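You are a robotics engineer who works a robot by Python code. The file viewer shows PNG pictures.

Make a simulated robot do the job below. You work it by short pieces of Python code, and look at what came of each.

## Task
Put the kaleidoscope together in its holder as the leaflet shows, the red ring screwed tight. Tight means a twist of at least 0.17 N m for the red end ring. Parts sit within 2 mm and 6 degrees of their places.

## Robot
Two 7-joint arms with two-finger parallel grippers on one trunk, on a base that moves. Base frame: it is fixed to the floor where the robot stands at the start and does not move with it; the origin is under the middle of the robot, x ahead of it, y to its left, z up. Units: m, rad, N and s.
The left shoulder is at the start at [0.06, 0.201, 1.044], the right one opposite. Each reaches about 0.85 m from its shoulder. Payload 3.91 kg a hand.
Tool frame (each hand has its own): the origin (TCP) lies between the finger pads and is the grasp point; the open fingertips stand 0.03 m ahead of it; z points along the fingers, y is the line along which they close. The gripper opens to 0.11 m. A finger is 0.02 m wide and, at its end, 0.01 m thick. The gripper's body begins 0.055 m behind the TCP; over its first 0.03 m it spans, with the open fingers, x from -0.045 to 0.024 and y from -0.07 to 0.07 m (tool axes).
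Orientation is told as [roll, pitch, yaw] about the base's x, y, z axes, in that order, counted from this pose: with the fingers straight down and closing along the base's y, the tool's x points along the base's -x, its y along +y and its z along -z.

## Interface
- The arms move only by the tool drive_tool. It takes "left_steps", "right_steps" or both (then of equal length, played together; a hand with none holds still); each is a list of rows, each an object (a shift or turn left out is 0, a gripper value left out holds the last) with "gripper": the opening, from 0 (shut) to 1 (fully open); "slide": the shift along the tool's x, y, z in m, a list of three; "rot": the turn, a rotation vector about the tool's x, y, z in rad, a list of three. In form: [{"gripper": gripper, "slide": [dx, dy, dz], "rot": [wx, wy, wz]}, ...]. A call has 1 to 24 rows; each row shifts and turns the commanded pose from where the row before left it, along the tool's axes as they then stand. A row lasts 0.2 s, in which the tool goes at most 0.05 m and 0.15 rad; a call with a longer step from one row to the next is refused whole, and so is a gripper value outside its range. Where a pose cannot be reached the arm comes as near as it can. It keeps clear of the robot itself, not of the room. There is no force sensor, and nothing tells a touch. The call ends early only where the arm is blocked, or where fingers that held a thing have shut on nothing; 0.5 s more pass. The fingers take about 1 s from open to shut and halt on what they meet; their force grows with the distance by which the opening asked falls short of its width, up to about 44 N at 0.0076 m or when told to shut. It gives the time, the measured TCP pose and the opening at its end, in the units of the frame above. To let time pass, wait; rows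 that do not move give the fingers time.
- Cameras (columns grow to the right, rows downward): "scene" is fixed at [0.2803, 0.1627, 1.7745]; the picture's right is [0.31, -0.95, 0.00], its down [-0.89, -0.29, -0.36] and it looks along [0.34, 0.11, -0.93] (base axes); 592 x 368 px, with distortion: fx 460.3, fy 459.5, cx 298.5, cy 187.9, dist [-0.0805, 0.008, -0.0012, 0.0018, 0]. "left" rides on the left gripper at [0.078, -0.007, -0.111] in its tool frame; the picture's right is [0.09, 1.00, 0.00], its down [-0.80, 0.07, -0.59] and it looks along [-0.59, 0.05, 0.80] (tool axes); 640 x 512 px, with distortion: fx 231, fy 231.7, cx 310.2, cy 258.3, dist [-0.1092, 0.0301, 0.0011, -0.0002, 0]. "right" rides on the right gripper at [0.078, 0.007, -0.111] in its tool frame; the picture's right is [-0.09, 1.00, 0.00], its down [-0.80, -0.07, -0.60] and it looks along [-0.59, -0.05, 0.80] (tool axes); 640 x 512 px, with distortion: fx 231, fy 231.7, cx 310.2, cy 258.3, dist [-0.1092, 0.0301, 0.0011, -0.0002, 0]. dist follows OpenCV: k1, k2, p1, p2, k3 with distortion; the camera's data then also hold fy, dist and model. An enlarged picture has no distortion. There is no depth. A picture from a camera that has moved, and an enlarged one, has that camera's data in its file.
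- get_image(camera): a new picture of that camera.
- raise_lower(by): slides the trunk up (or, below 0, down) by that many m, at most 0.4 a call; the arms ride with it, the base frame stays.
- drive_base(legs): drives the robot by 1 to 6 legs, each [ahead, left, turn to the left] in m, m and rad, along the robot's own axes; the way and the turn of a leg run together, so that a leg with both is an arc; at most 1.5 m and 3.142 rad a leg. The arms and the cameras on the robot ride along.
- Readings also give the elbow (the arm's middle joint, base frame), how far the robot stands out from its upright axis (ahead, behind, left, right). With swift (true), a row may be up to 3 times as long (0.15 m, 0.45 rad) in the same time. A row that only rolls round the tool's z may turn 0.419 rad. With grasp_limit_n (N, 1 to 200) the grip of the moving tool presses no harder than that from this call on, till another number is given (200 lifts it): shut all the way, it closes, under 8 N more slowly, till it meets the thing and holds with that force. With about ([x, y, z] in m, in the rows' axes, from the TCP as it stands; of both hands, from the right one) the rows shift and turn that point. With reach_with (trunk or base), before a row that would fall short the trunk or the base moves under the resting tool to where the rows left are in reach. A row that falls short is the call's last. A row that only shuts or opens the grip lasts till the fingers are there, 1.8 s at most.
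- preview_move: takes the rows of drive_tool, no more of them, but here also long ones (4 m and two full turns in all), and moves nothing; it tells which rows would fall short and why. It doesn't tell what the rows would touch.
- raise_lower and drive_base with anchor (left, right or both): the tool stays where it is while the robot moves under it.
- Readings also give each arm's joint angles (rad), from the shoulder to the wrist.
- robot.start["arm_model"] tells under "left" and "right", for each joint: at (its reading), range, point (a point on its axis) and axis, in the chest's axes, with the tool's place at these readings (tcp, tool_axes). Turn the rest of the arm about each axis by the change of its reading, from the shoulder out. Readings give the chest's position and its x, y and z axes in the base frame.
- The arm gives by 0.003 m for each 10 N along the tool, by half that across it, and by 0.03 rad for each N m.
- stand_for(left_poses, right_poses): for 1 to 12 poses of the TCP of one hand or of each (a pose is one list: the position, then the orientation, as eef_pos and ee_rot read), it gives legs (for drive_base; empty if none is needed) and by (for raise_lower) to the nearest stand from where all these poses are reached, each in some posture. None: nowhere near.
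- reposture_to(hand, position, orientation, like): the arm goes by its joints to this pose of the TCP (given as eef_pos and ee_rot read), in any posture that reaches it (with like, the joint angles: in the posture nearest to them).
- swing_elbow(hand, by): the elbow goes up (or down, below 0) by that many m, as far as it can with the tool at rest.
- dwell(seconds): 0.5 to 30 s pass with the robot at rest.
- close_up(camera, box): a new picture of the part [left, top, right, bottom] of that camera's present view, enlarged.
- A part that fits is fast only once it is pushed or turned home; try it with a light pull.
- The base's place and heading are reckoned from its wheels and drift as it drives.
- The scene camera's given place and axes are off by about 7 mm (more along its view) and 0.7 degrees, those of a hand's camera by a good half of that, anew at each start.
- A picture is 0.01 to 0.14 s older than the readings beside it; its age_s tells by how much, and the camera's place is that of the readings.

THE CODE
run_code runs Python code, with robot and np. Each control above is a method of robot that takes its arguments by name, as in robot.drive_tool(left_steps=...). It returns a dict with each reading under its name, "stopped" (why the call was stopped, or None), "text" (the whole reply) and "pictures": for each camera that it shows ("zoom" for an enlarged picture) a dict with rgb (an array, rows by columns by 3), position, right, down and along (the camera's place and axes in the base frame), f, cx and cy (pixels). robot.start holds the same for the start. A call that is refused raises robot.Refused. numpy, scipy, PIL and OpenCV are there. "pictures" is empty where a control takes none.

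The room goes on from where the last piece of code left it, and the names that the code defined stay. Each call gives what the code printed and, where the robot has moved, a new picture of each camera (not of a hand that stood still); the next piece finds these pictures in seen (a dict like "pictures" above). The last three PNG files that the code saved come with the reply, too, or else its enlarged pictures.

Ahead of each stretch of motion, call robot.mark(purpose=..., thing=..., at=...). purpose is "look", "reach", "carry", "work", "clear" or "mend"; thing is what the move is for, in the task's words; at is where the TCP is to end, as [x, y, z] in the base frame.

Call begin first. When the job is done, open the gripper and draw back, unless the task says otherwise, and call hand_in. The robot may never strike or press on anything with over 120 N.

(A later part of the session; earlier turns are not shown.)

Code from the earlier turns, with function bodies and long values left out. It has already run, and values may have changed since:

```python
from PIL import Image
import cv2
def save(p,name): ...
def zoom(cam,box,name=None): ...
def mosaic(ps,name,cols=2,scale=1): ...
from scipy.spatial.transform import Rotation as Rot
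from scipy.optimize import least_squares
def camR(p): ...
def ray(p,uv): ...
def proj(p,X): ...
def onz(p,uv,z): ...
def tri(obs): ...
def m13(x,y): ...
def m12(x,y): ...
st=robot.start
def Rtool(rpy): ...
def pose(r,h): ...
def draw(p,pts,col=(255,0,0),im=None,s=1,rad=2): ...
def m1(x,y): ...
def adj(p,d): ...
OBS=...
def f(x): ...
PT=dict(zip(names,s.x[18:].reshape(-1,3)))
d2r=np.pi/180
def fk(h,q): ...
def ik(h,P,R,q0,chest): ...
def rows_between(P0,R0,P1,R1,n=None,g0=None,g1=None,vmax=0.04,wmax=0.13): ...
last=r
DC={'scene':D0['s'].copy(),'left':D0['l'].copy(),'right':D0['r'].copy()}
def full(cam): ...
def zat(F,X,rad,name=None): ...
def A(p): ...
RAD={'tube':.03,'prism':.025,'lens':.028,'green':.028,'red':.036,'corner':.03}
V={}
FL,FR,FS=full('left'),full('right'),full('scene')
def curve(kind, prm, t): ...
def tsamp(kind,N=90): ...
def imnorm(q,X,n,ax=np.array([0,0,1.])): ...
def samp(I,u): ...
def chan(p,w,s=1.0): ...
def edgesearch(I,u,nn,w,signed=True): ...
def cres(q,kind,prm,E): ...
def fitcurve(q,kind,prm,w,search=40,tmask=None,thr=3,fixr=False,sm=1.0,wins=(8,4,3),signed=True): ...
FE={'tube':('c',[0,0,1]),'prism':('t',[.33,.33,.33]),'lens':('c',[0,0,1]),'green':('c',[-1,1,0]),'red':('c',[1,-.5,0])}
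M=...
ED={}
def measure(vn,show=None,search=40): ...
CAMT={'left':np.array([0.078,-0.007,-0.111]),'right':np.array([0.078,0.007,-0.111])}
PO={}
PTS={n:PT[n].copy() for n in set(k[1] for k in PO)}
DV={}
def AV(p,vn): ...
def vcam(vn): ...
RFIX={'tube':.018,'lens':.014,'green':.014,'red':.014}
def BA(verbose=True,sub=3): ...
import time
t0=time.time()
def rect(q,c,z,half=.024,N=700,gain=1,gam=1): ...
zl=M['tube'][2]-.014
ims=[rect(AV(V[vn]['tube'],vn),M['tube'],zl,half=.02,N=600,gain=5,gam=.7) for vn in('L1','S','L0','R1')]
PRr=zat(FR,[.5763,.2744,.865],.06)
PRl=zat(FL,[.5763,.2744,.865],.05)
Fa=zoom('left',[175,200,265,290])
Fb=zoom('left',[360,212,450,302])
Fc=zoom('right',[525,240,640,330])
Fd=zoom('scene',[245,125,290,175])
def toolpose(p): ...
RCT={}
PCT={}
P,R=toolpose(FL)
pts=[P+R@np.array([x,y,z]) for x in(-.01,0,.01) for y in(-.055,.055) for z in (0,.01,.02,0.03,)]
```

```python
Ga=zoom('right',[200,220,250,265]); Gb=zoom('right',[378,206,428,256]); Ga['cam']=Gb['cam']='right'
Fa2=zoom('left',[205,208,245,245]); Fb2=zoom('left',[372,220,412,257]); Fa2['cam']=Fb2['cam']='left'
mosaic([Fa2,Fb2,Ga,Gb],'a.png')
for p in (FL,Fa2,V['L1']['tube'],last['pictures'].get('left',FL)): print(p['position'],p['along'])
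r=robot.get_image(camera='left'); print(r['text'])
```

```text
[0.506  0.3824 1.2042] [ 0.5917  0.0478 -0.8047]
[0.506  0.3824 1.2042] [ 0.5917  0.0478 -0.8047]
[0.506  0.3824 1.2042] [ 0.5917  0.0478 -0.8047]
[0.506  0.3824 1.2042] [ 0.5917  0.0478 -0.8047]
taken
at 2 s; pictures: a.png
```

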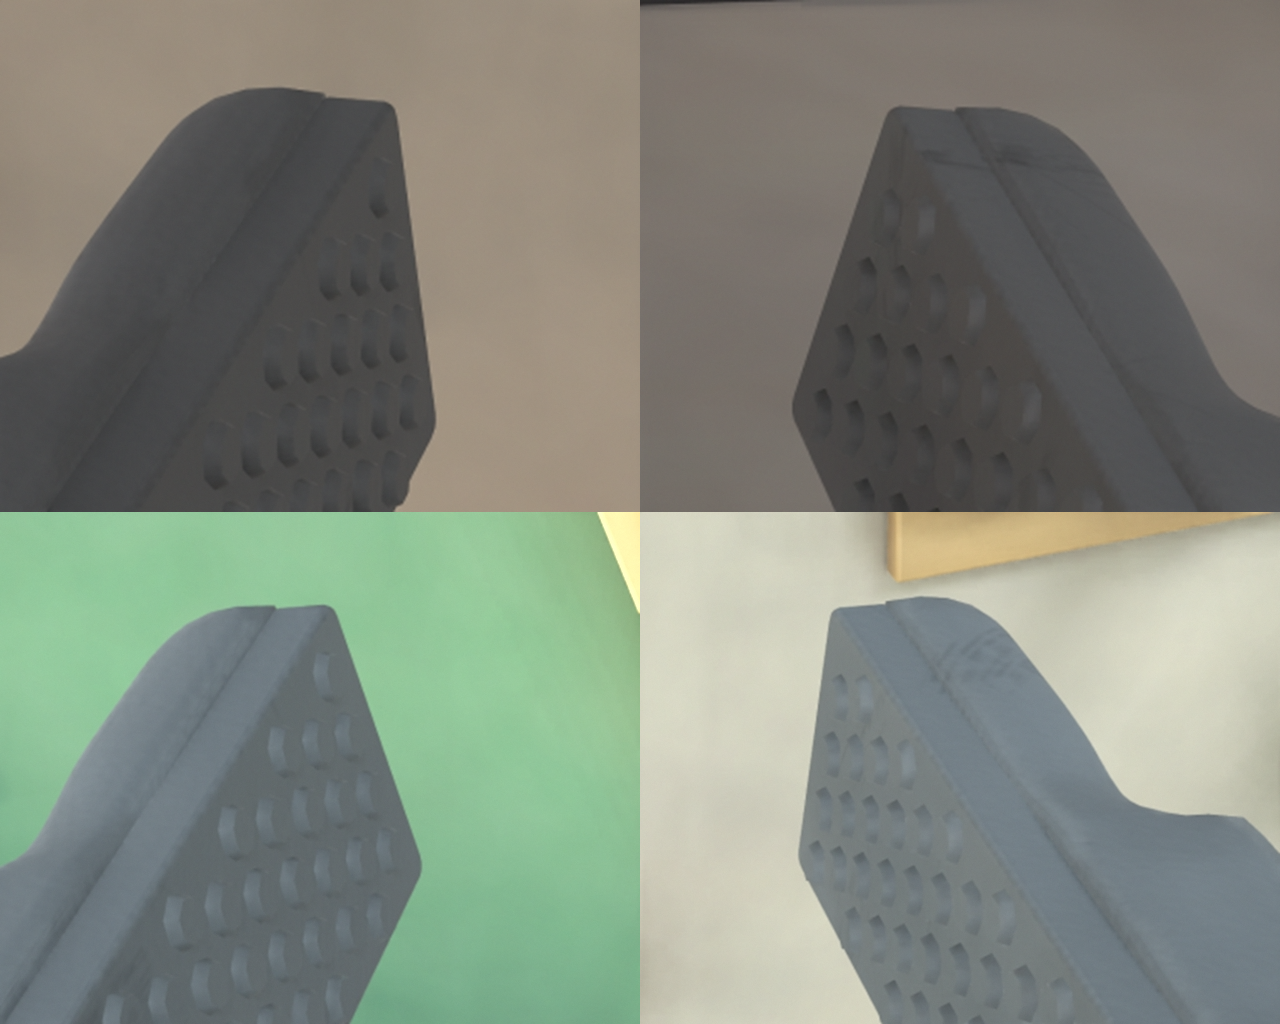

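```python
def nomR(h):
    s=1 if h=='left' else -1
    Mx=np.array([[0.0887*s,0.996,0],[-0.8009,0.0713*s,-0.5946],[-0.5922,0.0528*s,0.804]]).T
    u,_,vt=np.linalg.svd(Mx); return u@vt
RN={h:nomR(h) for h in('left','right')}
RD={'L0':pose(st,'left'),'R0':pose(st,'right'),'L1':pose(last,'left'),'R1':pose(last,'right')}
CP={'L0':st['pictures']['left'],'R0':st['pictures']['right'],'L1':FL,'R1':FR}
DV={v:np.zeros(6) for v in RD}
def tool_of(v,dv=None):
    dv=DV[v] if dv is None else dv; P,R=RD[v]; return P+dv[:3],Rot.from_rotvec(dv[3:]).as_matrix()@R
def cam_at(p,P,R,h,dc=None):
    dc=DC[h] if dc is None else dc
    q=dict(p); q['position']=P+R@(CAMT[h]+dc[:3]); q['right'],q['down'],q['along']=(R@RN[h]@Rot.from_rotvec(dc[3:]).as_matrix()).T; return q
def AV(p,v,dc=None,dv=None):
    h=vcam(v)
    if h=='scene': return adj(p,DC[h] if dc is None else dc)
    return cam_at(p,*tool_of(v,dv),h,dc)
FG=np.array([0,.01,0,.03]) # xc,w,e,zt
def fcorner(fg,sx,sy,wd): return np.array([fg[0]+sx*fg[1],sy*(wd/2+fg[2]),fg[3]])
FO=[('L1',Fa2,(396,101),'L1',1,-1,.11),('L1',Fa2,(437,424),'L1',-1,-1,.11),('L1',Fb2,(890-640,105),'L1',1,1,.11),('L1',Fb2,(790-640,409),'L1',-1,1,.11),
('R1',Ga,(331,603-512),'R1',1,-1,.11),('R1',Ga,(423,868-512),'R1',-1,-1,.11),('R1',Gb,(832-640,608-512),'R1',1,1,.11),('R1',Gb,(797-640,861-512),'R1',-1,1,.11),
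('R1',Fc,m12(702,722),'L1',1,1,.11),('R1',Fc,m12(634,792),'L1',-1,1,.11),('S',Fd,m12(1060,1000),'L1',1,-1,.11)]
DC['left'][:3]=0;DC['right'][:3]=0
def BA(verbose=True,sub=3):
    global FG
    hv=sorted(RD); fn=sorted(set(k[1] for k in ED)); pn=sorted(PTS); cams=['scene','left','right']; Z=np.zeros(6)
    x0=np.concatenate([DC[c] for c in cams]+[DV[v] for v in hv]+[M[n] for n in fn]+[PTS[n] for n in pn]+[FG])
    def un(x):
        i=0;dc={};dv={};m={};pt={}
        for c in cams: dc[c]=x[i:i+6];i+=6
        for v in hv: dv[v]=x[i:i+6];i+=6
        for n in fn: m[n]=x[i:i+5];i+=5
        for n in pn: pt[n]=x[i:i+3];i+=3
        return dc,dv,m,pt,x[i:]
    cache={}
    def f(x,dbg=False):
        dc,dv,m,pt,fg=un(x); out=[]
        for (v,n),E in ED.items():
            key=(v,n,dc[vcam(v)].tobytes(),dv.get(v,Z).tobytes(),m[n].tobytes())
            if key not in cache:
                q=AV(V[v][n],v,dc[vcam(v)],dv.get(v)); cache[key]=cres(q,FE[n][0],m[n],E[::sub])/(0.5*max(1,q['f']/3000))
            out.append(cache[key])
        for (v,n),(p,u) in PO.items():
            key=(v,n,dc[vcam(v)].tobytes(),dv.get(v,Z).tobytes(),pt[n].tobytes())
            if key not in cache:
                cache[key]=(proj(AV(p,v,dc[vcam(v)],dv.get(v)),pt[n])[0]-u)/1.0
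            out.append(cache[key])
        for v,p,u,vt,sx,sy,wd in FO:
            P,R=tool_of(vt,dv[vt]); out.append((proj(AV(p,v,dc[vcam(v)],dv.get(v)),P+R@fcorner(fg,sx,sy,wd))[0]-u)/(3 if v==vt else 1.5))
            if dbg: print(v,vt,out[-1])
        out.append((fg-[0,.01,0,.03])/[.001,.001,.001,.0007])
        out.append(dc['scene']/np.r_[[.006,.006,.009],[.01]*3])
        for c in cams[1:]: out.append(dc[c]/np.r_[[.003]*3,[.005]*3])
        for v in hv:
            out.append(dv[v]/np.r_[[.002 if v[1:]=='0' else .0006]*2,.0006,[.002]*3])
            q=AV(CP[v],v,Z,dv[v]); out.append((q['position']-CP[v]['position'])/(.003 if v[1:]=='0' else .0012)); out.append(Rot.from_matrix(camR(q)@camR(CP[v]).T).as_rotvec()/.0025)
        for n in fn:
            if FE[n][0]=='c': out.append([m[n][4]])
            if n.rstrip('0123456789') in RFIX: out.append([(m[n][3]-RFIX[n.rstrip('0123456789')])/.00004])
        return np.concatenate(out)
    s=least_squares(f,x0,x_scale=.001,max_nfev=12); dc,dv,m,pt,FG=un(s.x.copy())
    DC.update(dc);DV.update(dv);M.update(m);PTS.update(pt)
    sd=np.sqrt(np.diag(np.linalg.inv(s.jac.T@s.jac))); sdc,sdv,sm,spt,sfg=un(sd)
    if verbose:
        if verbose>1: f(s.x,True)
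        print('cost',s.cost,len(s.fun),'FG',FG*1000)
        for c in cams: print(c,(dc[c]*1000).round(2),(sdc[c]*1000).round(2))
        for v in hv: print(v,(dv[v]*1000).round(2))
        for n in fn: print(n,(m[n][:4]*1000).round(2),round(m[n][4]/d2r,2),(sm[n][:3]*1000).round(2))
        print({n:(pt[n]*1000).round(1) for n in ('corner','scrL','scrR')})
BA(2)
```

```text
L1 L1 [-0.3883  0.0261]
L1 L1 [-0.1438  0.2257]
L1 L1 [-0.079   0.2382]
L1 L1 [-0.1597  0.0294]
R1 R1 [0.409  0.8264]
R1 R1 [ 0.3121 -0.1077]
R1 R1 [-0.2944 -0.2993]
R1 R1 [ 0.1716 -0.8832]
R1 L1 [ 1.0967 -0.7149]
R1 L1 [-0.7464  0.2595]
S L1 [-0.2839  0.4518]
cost 56.244832996544076 672 FG [-0.6443  9.7016  0.9033 30.0271]
scene [-1.43 -4.17  8.61 19.67 -8.27 13.76] [0.87 1.14 1.1  1.01 0.99 1.09]
left [ 5.57 -0.63 -4.23 -0.7   5.83  1.69] [0.92 0.28 0.72 1.39 1.46 1.01]
right [1.44 1.19 3.13 1.07 2.02 0.76] [0.93 0.28 0.77 1.43 1.43 1.12]
L0 [-0.96  0.04 -0.14  1.42 -0.34 -0.35]
L1 [ 0.44  0.88 -0.34 -0.71  1.03 -0.39]
R0 [-2.28 -0.93  0.69  0.05 -1.25 -2.33]
R1 [ 0.45 -1.19  0.32  0.28  0.9  -0.16]
green [680.71 342.02 795.64  13.97] 0.0 [1.06 0.53 0.9 ]
lens [574.87 222.99 805.46  13.96] 0.0 [1.04 0.45 0.87]
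prism [571.93 276.24 912.61  10.86] 16.88 [1.01 0.42 0.81]
red [738.88 112.54 803.67  13.94] -0.0 [1.08 0.53 0.94]
tube [562.83 350.84 941.62  17.96] 0.0 [1.01 0.43 0.8 ]
{'corner': array([422.8, 474.9, 779.5]), 'scrL': array([556.6, 407.6, 784.4]), 'scrR': array([582.8, 189.8, 784.9])}
at 2 s; pictures: none, as the robot has not moved
```

```python
def Ry(deg): return Rtool([0,0,deg*d2r])
def yaw_of(R): return Rot.from_matrix(R@np.diag([-1.,1,-1])).as_euler('xyz')/d2r
def polyround(W,rad):
    W=[np.array(w,float) for w in W]; pts=[W[0]]
    for i in range(1,len(W)-1):
        a,b,c=W[i-1],W[i],W[i+1]; la,lc=np.linalg.norm(b-a),np.linalg.norm(c-b)
        r=rad[i-1] if hasattr(rad,'__len__') else rad
        ra=min(r,la*(1 if i==1 else .5)); rc=min(r,lc*(1 if i==len(W)-2 else .5))
        p0=b+(a-b)/la*ra; p1=b+(c-b)/lc*rc
        for t in np.linspace(0,1,20): pts.append((1-t)**2*p0+2*t*(1-t)*b+t*t*p1)
    pts.append(W[-1]); pts=np.array(pts); s=np.r_[0,np.cumsum(np.linalg.norm(np.diff(pts,axis=0),axis=1)+1e-9)]
    return pts,s
def sstep(x): x=np.clip(x,0,1); return x*x*(3-2*x)
def ease(n,a=.3):
    t=(np.arange(n)+.5)/n; v=np.minimum(1,np.minimum(t,1-t)/a+.08); return np.r_[0,np.cumsum(v)/v.sum()]
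def plan(P0,R0,W,R1=None,rad=.04,vmax=.035,wmax=.14,rspan=(0,1),g=None,gspan=(0,.7),nmin=2,a=.3):
    R1=R0 if R1 is None else R1; pts,s=polyround([P0]+list(W),rad); rv=Rot.from_matrix(R0.T@R1).as_rotvec() if np.ndim(R1)==2 else np.array(R1)
    for n in range(nmin,80):
        u=ease(n,a); Ps=np.stack([np.interp(u*s[-1],s,pts[:,k]) for k in range(3)],1); ur=np.clip((u-rspan[0])/(rspan[1]-rspan[0]),0,1)
        if np.linalg.norm(np.diff(Ps,axis=0),axis=1).max()<=vmax and np.diff(ur).max()*np.linalg.norm(rv)<=wmax: break
    Rs=[R0@Rot.from_rotvec(rv*x).as_matrix() for x in ur]; rows=[]
    for i in range(n):
        row={'slide':[float(v) for v in Rs[i].T@(Ps[i+1]-Ps[i])],'rot':[float(v) for v in rv*(ur[i+1]-ur[i])]}
        if g is not None: row['gripper']=float(g[0]+(g[1]-g[0])*np.clip((u[i+1]-gspan[0])/(gspan[1]-gspan[0]),0,1))
        rows.append(row)
    return rows,Ps,Rs
LOG=[]
def go(rows,**kw):
    global last
    for i in range(0,len(rows),24):
        r=robot.drive_tool(left_steps=rows[i:i+24],**kw); last=r; LOG.append(r)
        print('t',r['t'],'pos',r['left_eef_pos'],'rot',np.round(np.array(r['left_ee_rot'])/d2r,2),'w',r['left_gripper_width'],'q',r['left_joint angles'],'chest',r['chest position'],'stopped',r['stopped'])
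        if r['stopped']: print(r['text']); break
    return r
def view(vn,names,cam='left',show=None,search=40):
    F=full(cam); 
    if cam!='scene': RD[vn]=pose(last,cam); CP[vn]=F; DV[vn]=np.zeros(6)
    V[vn]={n:zv(vn,M[n][:3],RAD[n.rstrip('0123456789')]) for n in names}; ims=[]
    for n in names:
        q=AV(V[vn][n],vn); prm,E,rms=fitcurve(q,FE[n][0],M[n],FE[n][1],search=search); ED[vn,n]=E
        print(vn,n,'d',((prm-M[n])[:4]*1000).round(2),round(prm[4]/d2r,2),len(E),round(rms,2)); ims.append(draw(q,onz(q,E,prm[2]),rad=1.2))
    if show and ims: mosaic(ims,show,cols=min(3,len(ims)),scale=.8)
def zv(vn,X,rad):
    cam=vcam(vn); F=FS if cam=='scene' else CP[vn]; q=AV(F,vn); X=np.atleast_2d(X)
    dd=np.array([(1,0,0),(-1,0,0),(0,1,0),(0,-1,0),(.7,.7,0),(-.7,.7,0),(.7,-.7,0),(-.7,-.7,0),(0,0,.7),(0,0,-.7)])*rad
    u=proj(q,(X[:,None]+dd[None]).reshape(-1,3)); H,W=F['rgb'].shape[:2]
    box=[max(0,int(np.floor(u[:,0].min()))),max(0,int(np.floor(u[:,1].min()))),min(W,int(np.ceil(u[:,0].max()))+1),min(H,int(np.ceil(u[:,1].max()))+1)]
    p=zoom(cam,box); p['cam']=cam; return p
def m08(x,y,W=640,H=512): return (x/.8%W,y/.8%H)
v1=tri([(AV(V['R1']['prism'],'R1'),m08(830,134)),(AV(V['S']['prism'],'S'),m08(625,184,592,373))])
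v2=tri([(AV(V['R1']['prism'],'R1'),m08(666,192)),(AV(V['S']['prism'],'S'),m08(782,186,592,373)),(AV(V['L1']['prism'],'L1'),m08(665,157))])
print((v1[0]-M['prism'][:3])*1000,v1[1],(v2[0]-M['prism'][:3])*1000,v2[1])
th=M['prism'][4]/d2r; yawP=th-30
Rg=Ry(yawP); Pg=M['prism'][:3]+Rg@np.array([0.0006,-.00375,0])+[0,0,.03-.014]
print(Pg,yawP)
P,R=tool_of('L1')
rows,Ps,Rs=plan(P,R,[Pg+[0,0,.10],Pg+[0,0,.034]],Rg,rad=.05,g=(1,.42),gspan=(0,.6))
print(Ps)
robot.mark(purpose='reach',thing='mirror prism',at=[float(x) for x in Pg])
go(rows)
```

```text
[-10.7626  10.1758  -2.087 ] [0.0002 0.0002] [ -3.5753 -14.0781  -1.6094] [0.0005 0.0008 0.0007]
[0.5705 0.2727 0.9286] -13.120867456689403
[[0.5825 0.3896 1.0925]
 [0.5817 0.3816 1.0881]
 [0.5797 0.362  1.0774]
 [0.5768 0.3341 1.0622]
 [0.574  0.3067 1.0464]
 [0.5717 0.2847 1.0238]
 [0.5706 0.2739 0.9942]
 [0.5705 0.2727 0.9718]
 [0.5705 0.2727 0.9626]]
t 4.4 pos [0.5692, 0.2704, 0.9636] rot [  0.    -0.29 -13.01] w 0.0455 q [0.077, 0.347, 0.021, 1.824, -0.429, 0.988, -0.044] chest [0.1365, 0.0028, 1.043] stopped None
at 4 s; pictures: scene, left
```

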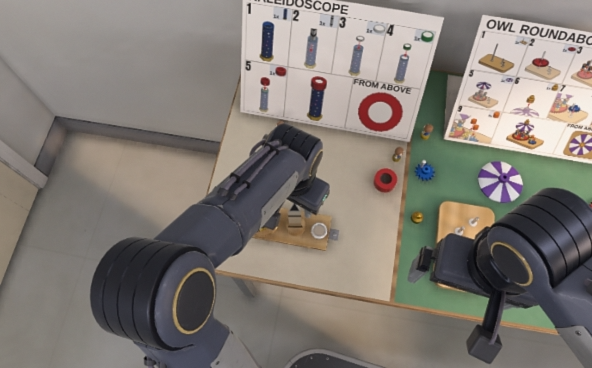

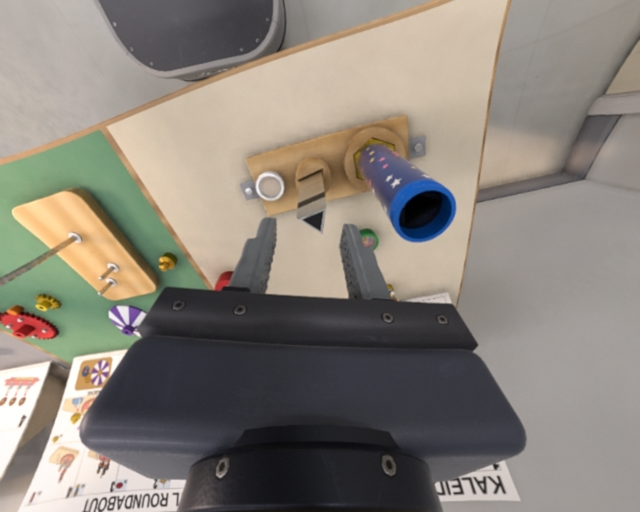

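```python
view('L2',['tube','prism','lens'],show='a.png')
BA()
def intool(v,X): P,R=tool_of(v); return (np.atleast_2d(X)-P)@R
print(intool('L2',M['prism'][:3])*1000, yaw_of(tool_of('L2')[1]))
P,R=tool_of('L2')
fp=[P+R@fcorner(FG,sx,sy,.0462) for sx in(1,-1) for sy in(1,-1)]
z=zv('L2',fp,.012)
Image.fromarray(draw(AV(z,'L2'),fp,s=1.5)).save('b.png')
```

```text
L2 tube d [-0.07 -0.93  0.    0.1 ] 0.0 90 0.15
L2 prism d [ 0.05 -1.22  0.    0.06] 16.96 66 0.0
L2 lens d [ 0.06 -1.24  0.    0.04] 0.0 90 0.16
cost 62.69301576975066 766 FG [-0.2727  9.7011  0.8949 30.025 ]
scene [-1.31 -3.92  8.63 19.52 -8.21 13.88] [0.82 1.07 1.09 0.89 0.9  1.05]
left [ 5.94 -0.56 -4.21 -0.72  5.43  1.81] [0.88 0.25 0.72 1.18 1.27 0.96]
right [1.79 1.19 3.13 1.17 2.   0.81] [0.9  0.27 0.77 1.36 1.4  1.11]
L0 [-0.94 -0.3  -0.    1.56 -0.33 -0.2 ]
L1 [ 0.45  0.51 -0.21 -0.58  1.22 -0.21]
L2 [ 0.24  0.83 -0.39 -0.6   0.5  -1.86]
R0 [-2.2  -1.12  0.75  0.05 -1.3  -2.36]
R1 [ 0.49 -1.35  0.39  0.2   0.92 -0.22]
green [680.22 341.65 795.93  13.97] 0.0 [0.96 0.43 0.84]
lens [574.42 222.69 805.76  13.96] -0.0 [0.94 0.37 0.82]
prism [571.5  275.92 912.85  10.86] 16.86 [0.92 0.34 0.78]
red [738.33 112.27 803.98  13.93] 0.0 [0.98 0.45 0.87]
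tube [562.43 350.49 941.83  17.96] 0.0 [0.93 0.35 0.77]
{'corner': array([422.5, 474.5, 779.8]), 'scrL': array([556.2, 407.2, 784.7]), 'scrR': array([582.3, 189.5, 785.2])}
[[-0.7089  5.0742 50.3563]] [ -0.0398  -0.2662 -13.1124]
at 4 s; pictures: a.png, b.png
```

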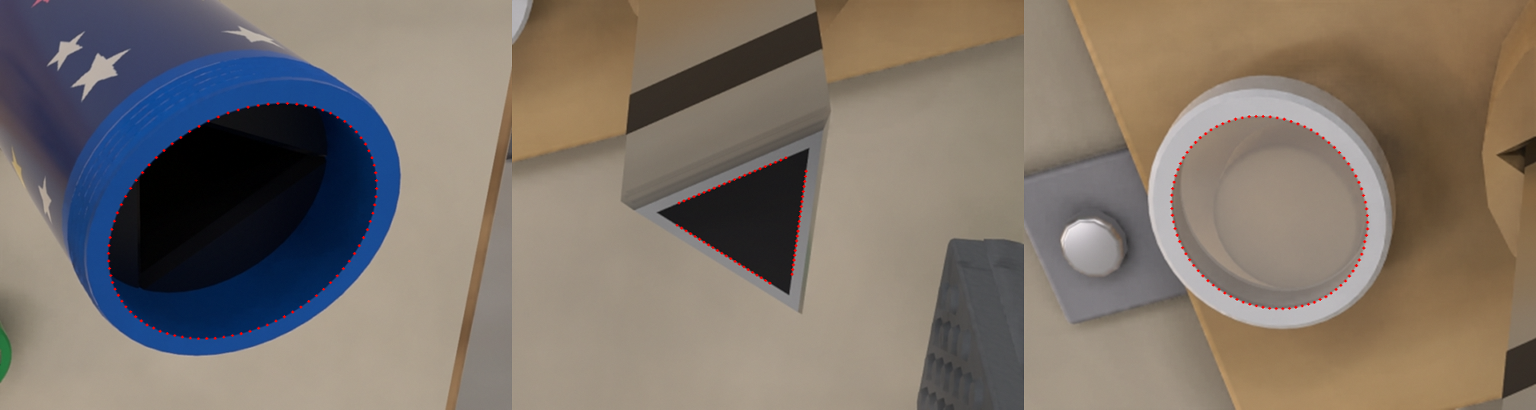

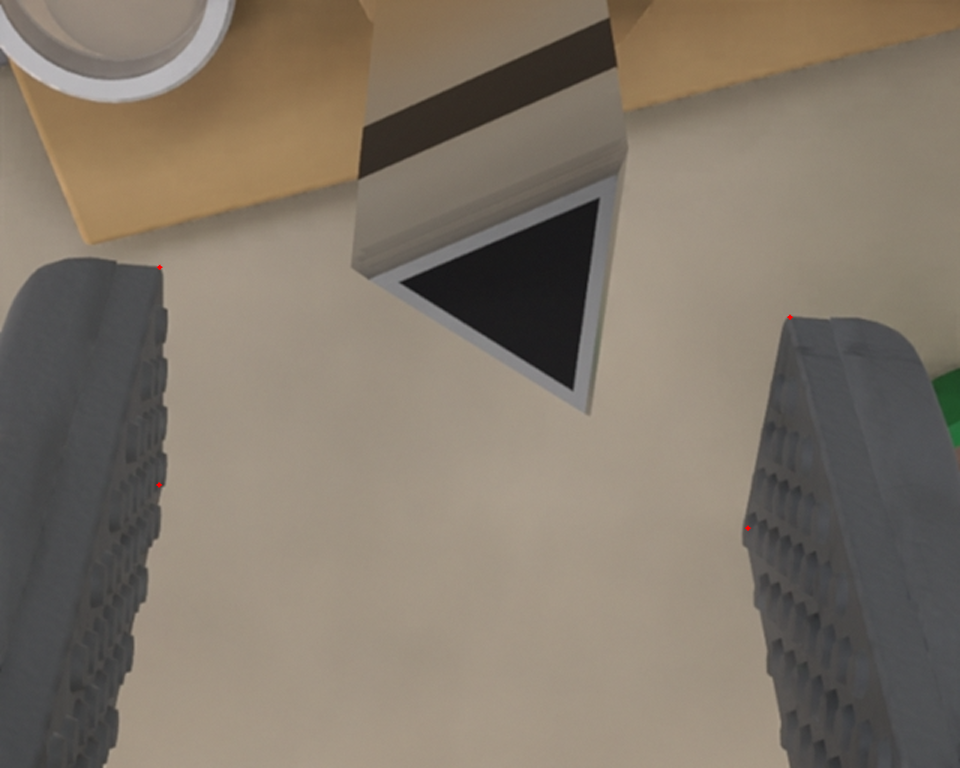

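```python
P,R=tool_of('L2')
Rg=Ry(M['prism'][4]/d2r-30); Pg=M['prism'][:3]-Rg@np.array([-.0002,.00375,.0155])
rows,Ps,Rs=plan(P,R,[Pg],Rg,vmax=.012,g=(.42,.33),gspan=(0,1))
rows+=[{'gripper':0.0}]
robot.mark(purpose='reach',thing='mirror prism',at=[float(x) for x in Pg])
go(rows,grasp_limit_n=15)
view('L3',['tube','lens'],show='a.png'); BA(False)
P,R=tool_of('L3'); print(P,yaw_of(R),DV['L3']*1000)
z=zv('L3',M['prism'][:3],.024); q=AV(z,'L3')
prm,E,rms=fitcurve(q,'t',M['prism'],[.33]*3); print(intool('L3',prm[:3])*1000,prm[3],prm[4]/d2r,len(E),rms)
Image.fromarray(draw(q,onz(q,E,prm[2]),s=1.5)).save('b.png')
```

```text
t 7.2 pos [0.5719, 0.272, 0.9283] rot [  0.     0.29 -13.12] w 0.0215 q [0.091, 0.417, 0.0, 1.852, -0.459, 0.894, -0.023] chest [0.1365, 0.0028, 1.043] stopped None
L3 tube d [ 0.62  0.26  0.   -0.11] 0.0 90 0.34
L3 lens d [0.22 0.06 0.   0.  ] -0.0 90 0.17
[0.5714 0.2717 0.9285] [  0.1724   0.1835 -13.0414] [-0.5067 -0.2525  0.1653  2.5243 -2.431   1.3714]
[[ 0.0578  3.6353 15.6421]] 0.010896437077457174 16.86045774710738 66 1.2872934127205369e-10
at 7 s; pictures: scene, left, a.png, b.png
```

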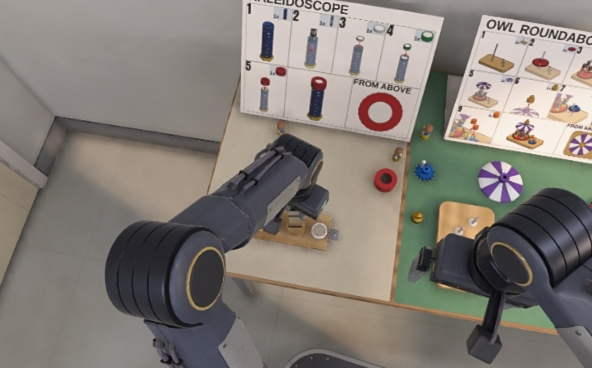

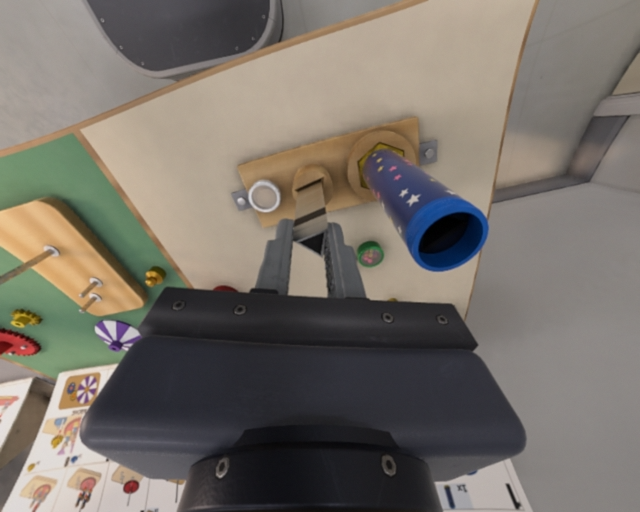

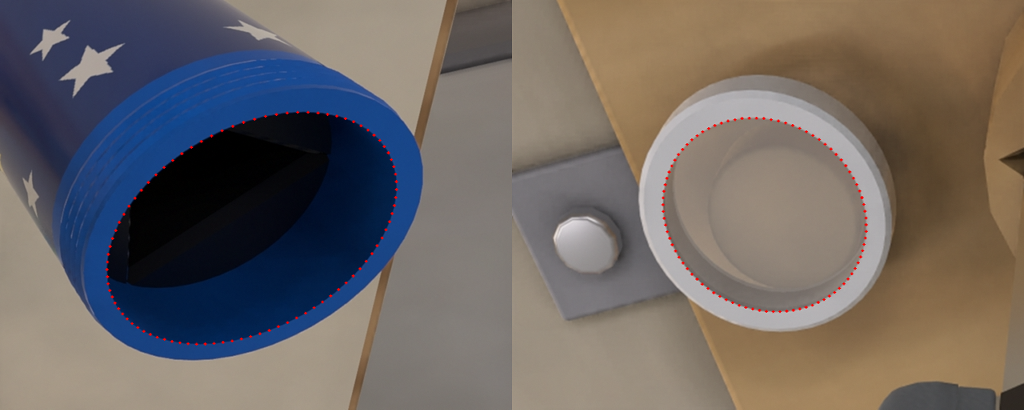

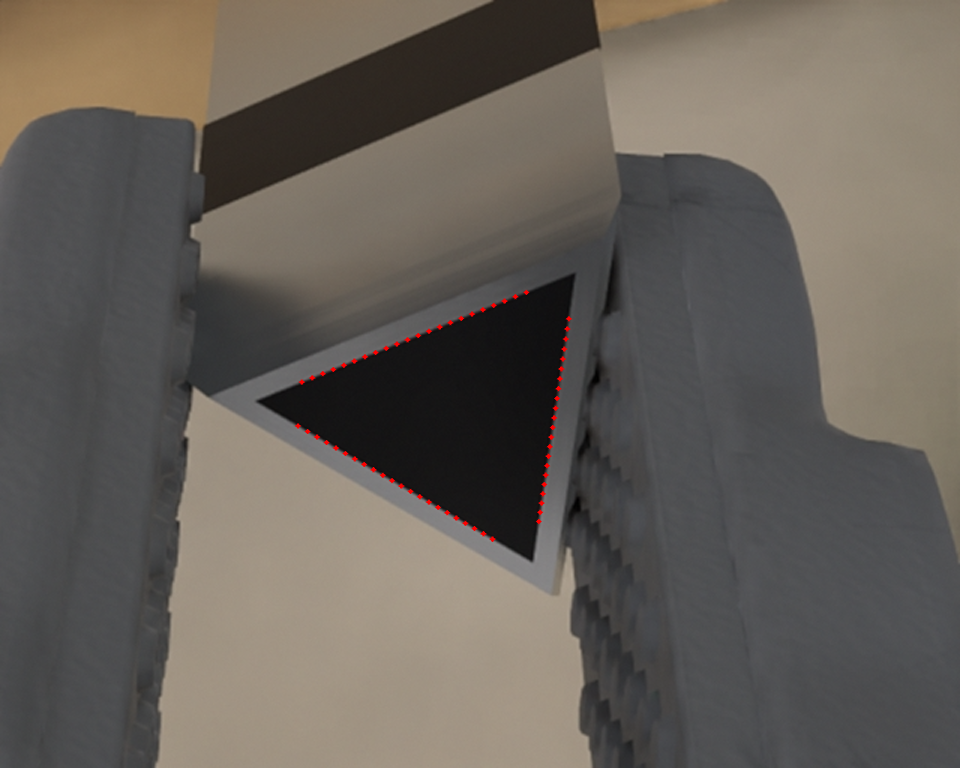

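```python
P,R=tool_of('L3'); hp=np.array([.00006,.00364,.01564])
THB=-23.2+(M['prism'][4]/d2r-16.75)
R1_=Rot.from_euler('z',THB-16.86,degrees=True).as_matrix()@R
top=np.r_[M['tube'][:2],M['prism'][2]+.170]
P1=top-R1_@hp
rows,Ps,Rs=plan(P,R,[P+[0,0,.182],P1+[0,0,.010],P1],R1_,rad=[.035,.012],rspan=(.25,.95),vmax=.03)
print(Ps)
robot.mark(purpose='carry',thing='mirror prism',at=[float(P1[0]),float(P1[1]),0.973])
go(rows)
```

```text
[[0.5714 0.2717 0.9285]
 [0.5714 0.2717 0.9346]
 [0.5714 0.2717 0.9485]
 [0.5714 0.2717 0.9703]
 [0.5714 0.2717 0.9983]
 [0.5714 0.2717 1.0263]
 [0.5714 0.2717 1.0544]
 [0.5713 0.2721 1.0824]
 [0.5693 0.2858 1.1055]
 [0.5652 0.3129 1.1094]
 [0.562  0.3344 1.1088]
 [0.5601 0.3468 1.1043]
 [0.5599 0.3483 1.0985]]
t 10.0 pos [0.56, 0.3498, 1.0979] rot [ -0.29   0.   -52.94] w 0.0215 q [0.194, 0.169, 0.068, 1.529, -0.365, 1.412, -0.995] chest [0.1365, 0.0029, 1.043] stopped None
at 10 s; pictures: scene, left
```

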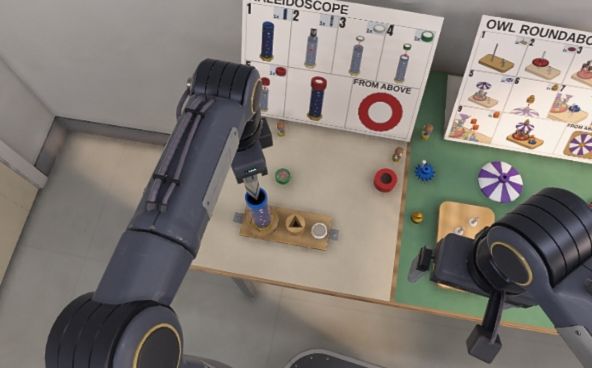

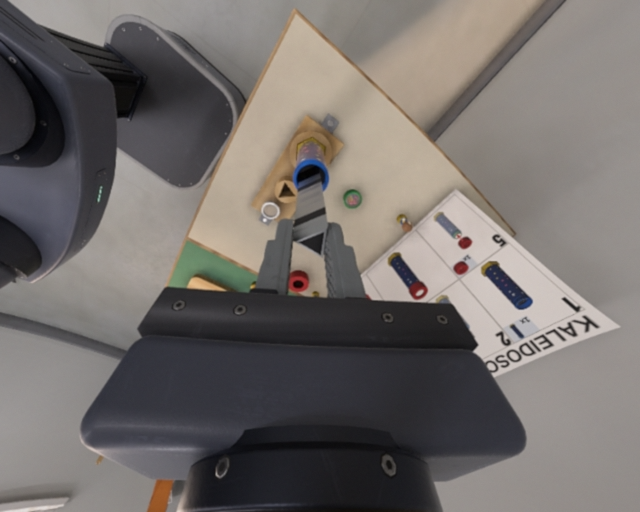

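```python
view('L4',['tube','lens','green','red']); view('R4',['tube','lens','green','red'],cam='right'); BA()
P,R=tool_of('L4'); print(P,yaw_of(R))
top=P+R@hp
z=zv('L4',top,.024); q=AV(z,'L4')
prm,E,rms=fitcurve(q,'t',np.r_[top,.01088,THB*d2r],[.33]*3); print(intool('L4',prm[:3])*1000,prm[:4]*1000,prm[4]/d2r,len(E),rms)
def prism_pts(top,ax,th,ds,r=.015):
    ax=ax/np.linalg.norm(ax); out=[]
    for k in range(3):
        e=np.array([np.cos(th+k*2*np.pi/3),np.sin(th+k*2*np.pi/3),0]); e-=ax*(e@ax)
        out+=[top+ax*d+e*r for d in ds]
    return np.array(out)
axh=tool_of('L3')[1].T@np.array([0,0,-1.])
pp=prism_pts(prm[:3],R@axh,prm[4],np.arange(.002,.126,.01))
ZL=zv('L4',[M['tube'][:3]+[0,0,.01],top-[0,0,.03]],.024); ZR=zv('R4',[M['tube'][:3],top-[0,0,.07]],.022); ZS=zv('S',[M['tube'][:3],top-[0,0,.08]],.022); ZR2=zv('R4',[top,top-[0,0,.05]],.022)
mosaic([draw(AV(ZL,'L4'),pp,rad=1.2),draw(AV(ZR,'R4'),pp,rad=1.2),draw(AV(ZS,'S'),pp,rad=1.2),draw(AV(ZR2,'R4'),pp,rad=1.2)],'a.png',scale=1.25)
```

```text
L4 tube d [-0.19 -0.55  0.   -0.01] -0.0 63 0.2
L4 lens d [ 0.1  -1.28  0.    0.03] -0.0 90 0.18
L4 green d [-0.22 -0.98  0.   -0.  ] 0.0 90 0.12
L4 red d [ 0.7  -1.47  0.    0.03] -0.0 88 0.23
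R4 tube d [ 0.24  0.47  0.   -0.01] -0.0 77 0.17
R4 lens d [ 0.43  0.45  0.   -0.01] -0.0 90 0.14
R4 green d [ 0.45  0.48  0.   -0.  ] 0.0 90 0.08
R4 red d [ 0.62  0.51  0.   -0.  ] -0.0 88 0.2
cost 85.05904298677243 1089 FG [-0.483   9.6926  0.857  30.0125]
scene [-1.31 -4.44  8.97 19.33 -8.27 14.06] [0.69 0.76 1.03 0.7  0.73 0.92]
left [ 5.68 -0.79 -4.11 -0.85  6.69  2.34] [0.6  0.2  0.71 0.89 1.03 0.87]
right [1.39 1.14 3.17 1.98 2.12 0.9 ] [0.63 0.23 0.76 1.09 1.16 0.99]
L0 [-0.77 -0.14  0.    0.63 -0.2  -0.51]
L1 [ 0.63  0.71 -0.26 -1.74  1.42 -0.66]
L2 [ 0.4   1.12 -0.43 -1.67  1.04 -2.33]
L3 [-0.58 -0.17  0.14  2.24 -2.75  1.44]
L4 [ 0.19  0.11  0.07  3.29 -0.16 -1.59]
R0 [-2.07 -0.89  0.77 -0.06 -1.81 -2.52]
R1 [ 0.6  -1.11  0.4   0.03  0.39 -0.4 ]
R4 [-0.04 -0.48  0.02  0.37  0.51 -0.25]
green [680.6  341.83 795.78  13.96] 0.0 [0.61 0.35 0.79]
lens [574.79 222.9  805.62  13.96] 0.0 [0.6  0.29 0.77]
prism [571.89 276.11 912.74  10.86] 16.85 [0.58 0.28 0.75]
red [738.68 112.44 803.77  13.93] 0.0 [0.63 0.36 0.81]
tube [562.83 350.67 941.74  17.95] -0.0 [0.58 0.3  0.74]
{'corner': array([422.9, 474.7, 779.7]), 'scrL': array([556.6, 407.4, 784.5]), 'scrR': array([582.7, 189.7, 785. ])}
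[0.5602 0.3499 1.098 ] [ -0.1658   0.1448 -53.0324]
[[-0.0079  3.6364 15.6398]] [ 563.0378  352.0946 1082.3186   10.8947] -23.005791910875992 66 0.05007683433774493
at 10 s; pictures: a.png
```

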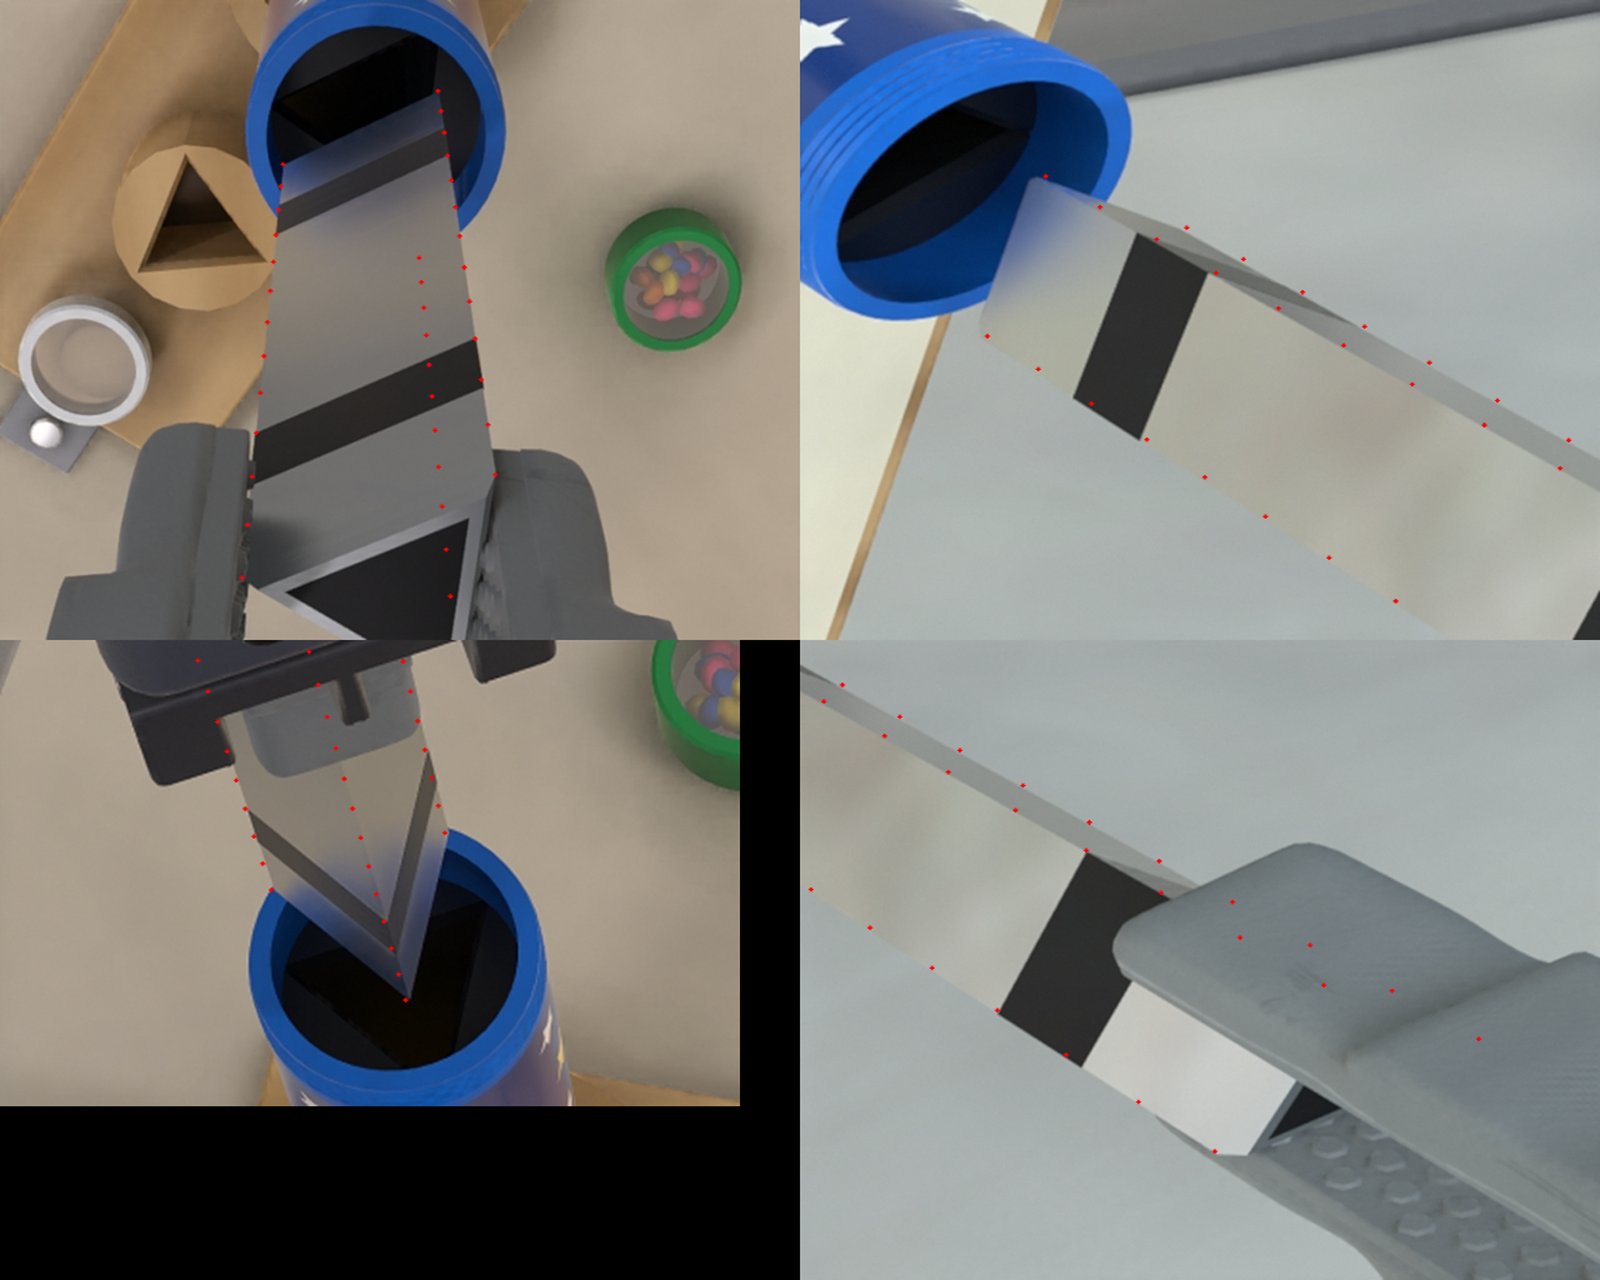

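```python
def m125(x,y): return np.array([(x+.5)/1.25%640-.5,(y+.5)/1.25%512-.5])
qL,qR,qS,qR2=AV(ZL,'L4'),AV(ZR,'R4'),AV(ZS,'S'),AV(ZR2,'R4')
ob=[(qL,2,3,(279,207)),(qL,2,2,(276,236)),(qL,1,3,(443,127)),(qL,1,2,(449,155)),(qL,2,1,(255,434)),(qL,2,0,(251,483)),(qL,1,1,(475,339)),(qL,1,0,(483,388)),
(qR,2,3,(1137,233)),(qR,2,2,(1208,272)),(qR,0,3,(1073,398)),(qR,0,2,(1140,440)),(qS,2,2,(386,921)),(qS,2,3,(397,956)),
(qR2,2,1,(1087,852)),(qR2,0,1,(998,1015)),(qR2,0,0,(1081,1066))]
def f(x):
    pts=prism_pts(x[:3],np.array([x[3],x[4],-1]),x[5],x[6:10],x[10]).reshape(3,4,3)
    return np.concatenate([proj(q_,pts[k,j])[0]-m125(*u) for q_,k,j,u in ob]+[cres(q,'t',np.r_[x[:3],.01088,x[5]],E[::6])/2])
s=least_squares(f,np.r_[prm[:3],0,0,prm[4],.021,.033,.093,.105,.015],x_scale=.001); x=s.x
print(x[:3]*1000,x[3:5],x[5]/d2r,x[6:]*1000); print(s.fun.round(1))
axp=np.array([x[3],x[4],-1]); bot=x[:3]+axp*.125
print('top off',(x[:3]-M['tube'][:3])*1000,'bottom off',(bot-M['tube'][:3])*1000)
zl=M['tube'][2]-.014
for vn in('L1','S'):
    pb,_,rms=fitcurve(AV(V[vn]['tube'],vn),'t',np.r_[M['tube'][:2],zl,.0187,-23*d2r],[.33,.33,.33],search=0,thr=.5,sm=1.5); print(vn,pb[:4]*1000,pb[4]/d2r)
xP=x.copy()
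```

```text
[ 562.9777  352.2003 1082.4965] [ 0.0002 -0.007 ] -22.874037164046797 [ 20.087   31.8048  92.8041 104.8996  15.1357]
[-0.2 -0.9 -0.2 -0.3  0.9  1.1 -0.6  0.4  0.1  0.4 -1.   2.3  0.7 -0.1  0.1 -1.1 -0.3 -0.6  0.2  0.3 -0.1 -0.5 -0.1  0.2  0.6  0.6 -0.8 -1.9  0.4
 -0.5  0.6 -1.5 -0.6 -0.5 -0.3 -0.2 -0.2 -0.1 -0.   0.   0.1  0.   0.1  0.1  0.2]
top off [  0.1457   1.5327 140.7588] bottom off [ 0.1659  0.657  15.7588]
L1 [562.8377 350.6695 927.7377  18.7416] -23.093762868787017
S [562.8299 350.6833 927.7377  18.7268] -23.055743032516652
at 10 s; pictures: none, as the robot has not moved
```

```python
P,R=tool_of('L4'); hp=intool('L4',xP[:3])[0]; axh=R.T@axp/np.linalg.norm(axp)
THB=-23.08
Rc=Rot.from_rotvec(np.cross(axp/np.linalg.norm(axp),[0,0,-1])+[0,0,THB*d2r-xP[5]]).as_matrix(); R1_=Rc@R
T=M['tube'][:3]
Pa=T+[0,0,.125+.004]-R1_@hp; Pb=T+[0,0,.125-.034]-R1_@hp
rows,Ps,Rs=plan(P,R,[Pa,Pb],R1_,rad=.004,rspan=(0,.25),vmax=.008)
print(Ps)
go(rows)
def check_prism(vn,names):
    view(vn,names); BA(False); P,R=tool_of(vn); top=P+R@hp; ax=R@axh
    print('tool',P,yaw_of(R),'DV',DV[vn]*1000); print('top off',(top-M['tube'][:3])*1000,'bottom off',(top+ax*.125-M['tube'][:3])*1000)
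    z=zv(vn,top,.024); q=AV(z,vn); prm,E,rms=fitcurve(q,'t',np.r_[top,.01088,THB*d2r],[.33]*3); print('in hand',intool(vn,prm[:3])*1000,prm[3]*1000,prm[4]/d2r,'ref',hp*1000)
    pp=prism_pts(top,ax,prm[4],np.arange(.002,.126,.01))
    ZL=zv(vn,[M['tube'][:3],top-[0,0,.01]],.026); ZR=zv('R4',[M['tube'][:3],M['tube'][:3]+[0,0,.03]],.026); ZS=zv('S',[M['tube'][:3],M['tube'][:3]+[0,0,.03]],.026)
    tc=curve('c',M['tube'],np.arange(24)/24)[0]; pp=np.r_[pp,tc]
    mosaic([draw(AV(ZL,vn),pp,rad=1.2),draw(AV(ZR,'R4'),pp,rad=1.2),draw(AV(ZS,'S'),pp,rad=1.2)],'a.png',cols=3,scale=.9)
check_prism('L5',['lens','green'])
```

```text
[[0.5602 0.3499 1.098 ]
 [0.5602 0.3496 1.096 ]
 [0.5601 0.349  1.0914]
 [0.56   0.3483 1.0841]
 [0.56   0.3483 1.0768]
 [0.56   0.3483 1.0695]
 [0.56   0.3483 1.0621]
 [0.56   0.3483 1.0548]
 [0.56   0.3483 1.0501]
 [0.56   0.3483 1.0482]]
t 12.2 pos [0.56, 0.348, 1.0498] rot [  0.46   0.46 -53.4 ] w 0.0215 q [0.215, 0.202, 0.051, 1.642, -0.386, 1.255, -0.983] chest [0.1364, 0.0029, 1.043] stopped None
L5 lens d [-0.09 -1.01  0.    0.03] 0.0 90 0.13
L5 green d [ 0.03 -0.71  0.    0.03] 0.0 90 0.13
tool [0.5602 0.3484 1.0492] [  0.4638   0.4723 -53.4361] DV [ 0.2396  0.3532 -0.6065  0.2518  0.0691 -0.6369]
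top off [ 0.5213  0.1489 91.953 ] bottom off [  1.2129   0.6652 -33.044 ]
in hand [[ 0.3078  3.5855 15.4633]] 10.865448045861246 -23.623595775693484 ref [ 0.1132  3.6515 15.4622]
at 12 s; pictures: scene, left, a.png
```

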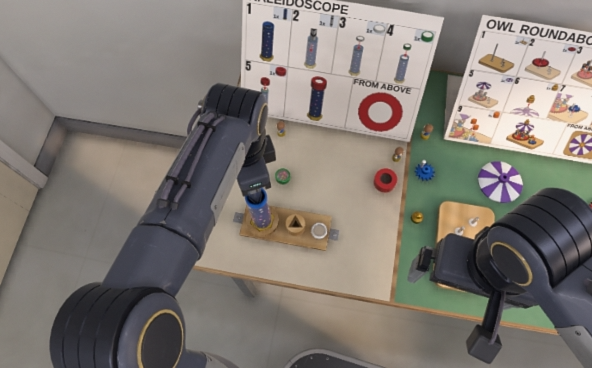

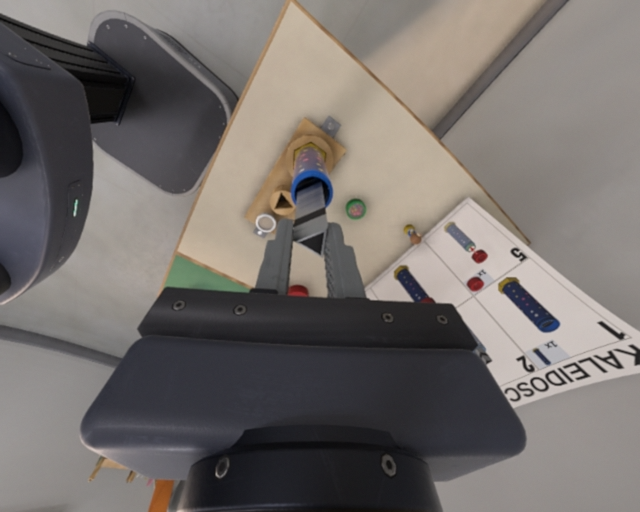

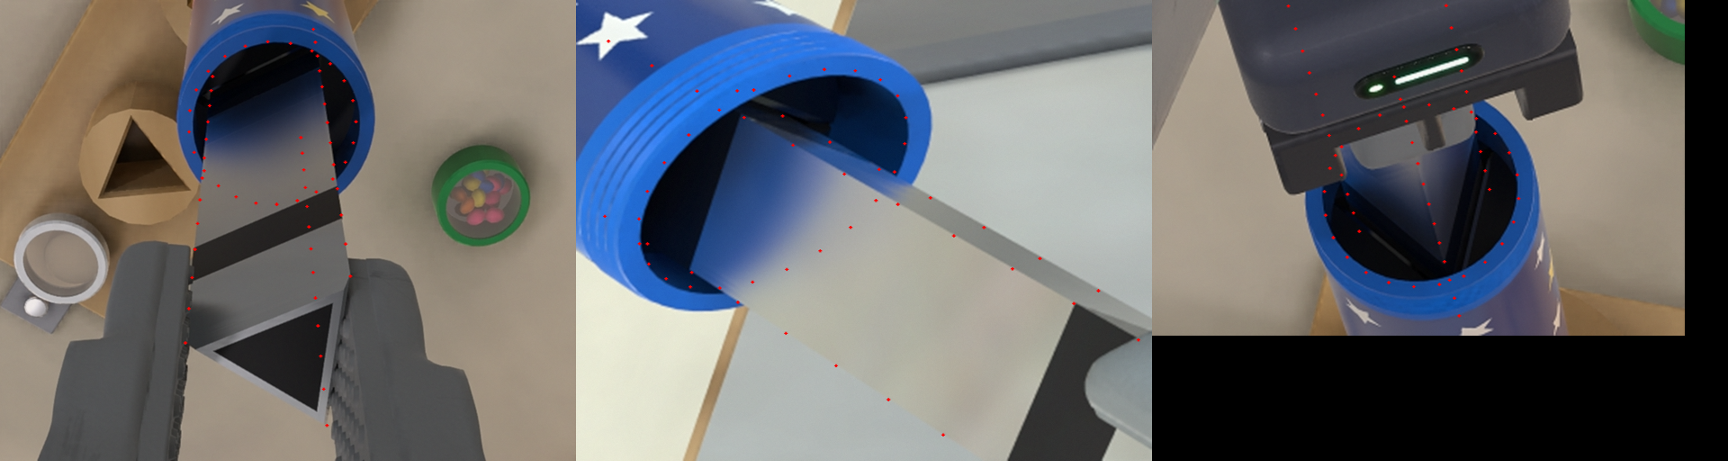

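```python
P,R=tool_of('L5'); ax=R@axh; T=M['tube'][:3]
R1_=Rot.from_rotvec(0.7*np.cross(ax,[0,0,-1])+[0,0,.4*d2r]).as_matrix()@R
Pb=T-R1_@hp; Pb[2]=T[2]+.032
rows,Ps,Rs=plan(P,R,[np.r_[Pb[:2],P[2]-.02],Pb],R1_,rad=.01,rspan=(0,.3),vmax=.012)
go(rows)
check_prism('L6',['green'])
```

```text
t 14.5 pos [0.5591, 0.3466, 0.9729] rot [  0.23   0.4  -52.88] w 0.0215 q [0.255, 0.295, 0.017, 1.77, -0.415, 1.028, -0.953] chest [0.1365, 0.0029, 1.043] stopped None
L6 green d [ 0.33 -1.63  0.   -0.  ] -0.0 90 0.12
tool [0.5588 0.3479 0.9729] [  0.2469   0.4326 -52.8863] DV [-0.2686  1.25   -0.0332  0.6259  0.0861 -0.0431]
top off [-0.8399 -0.2998 15.6133] bottom off [  -0.4785   -0.1313 -109.3861]
in hand [[ 0.5385  3.6198 15.4653]] 10.863080247704504 -23.035464650855722 ref [ 0.1132  3.6515 15.4622]
at 14 s; pictures: scene, left, a.png
```

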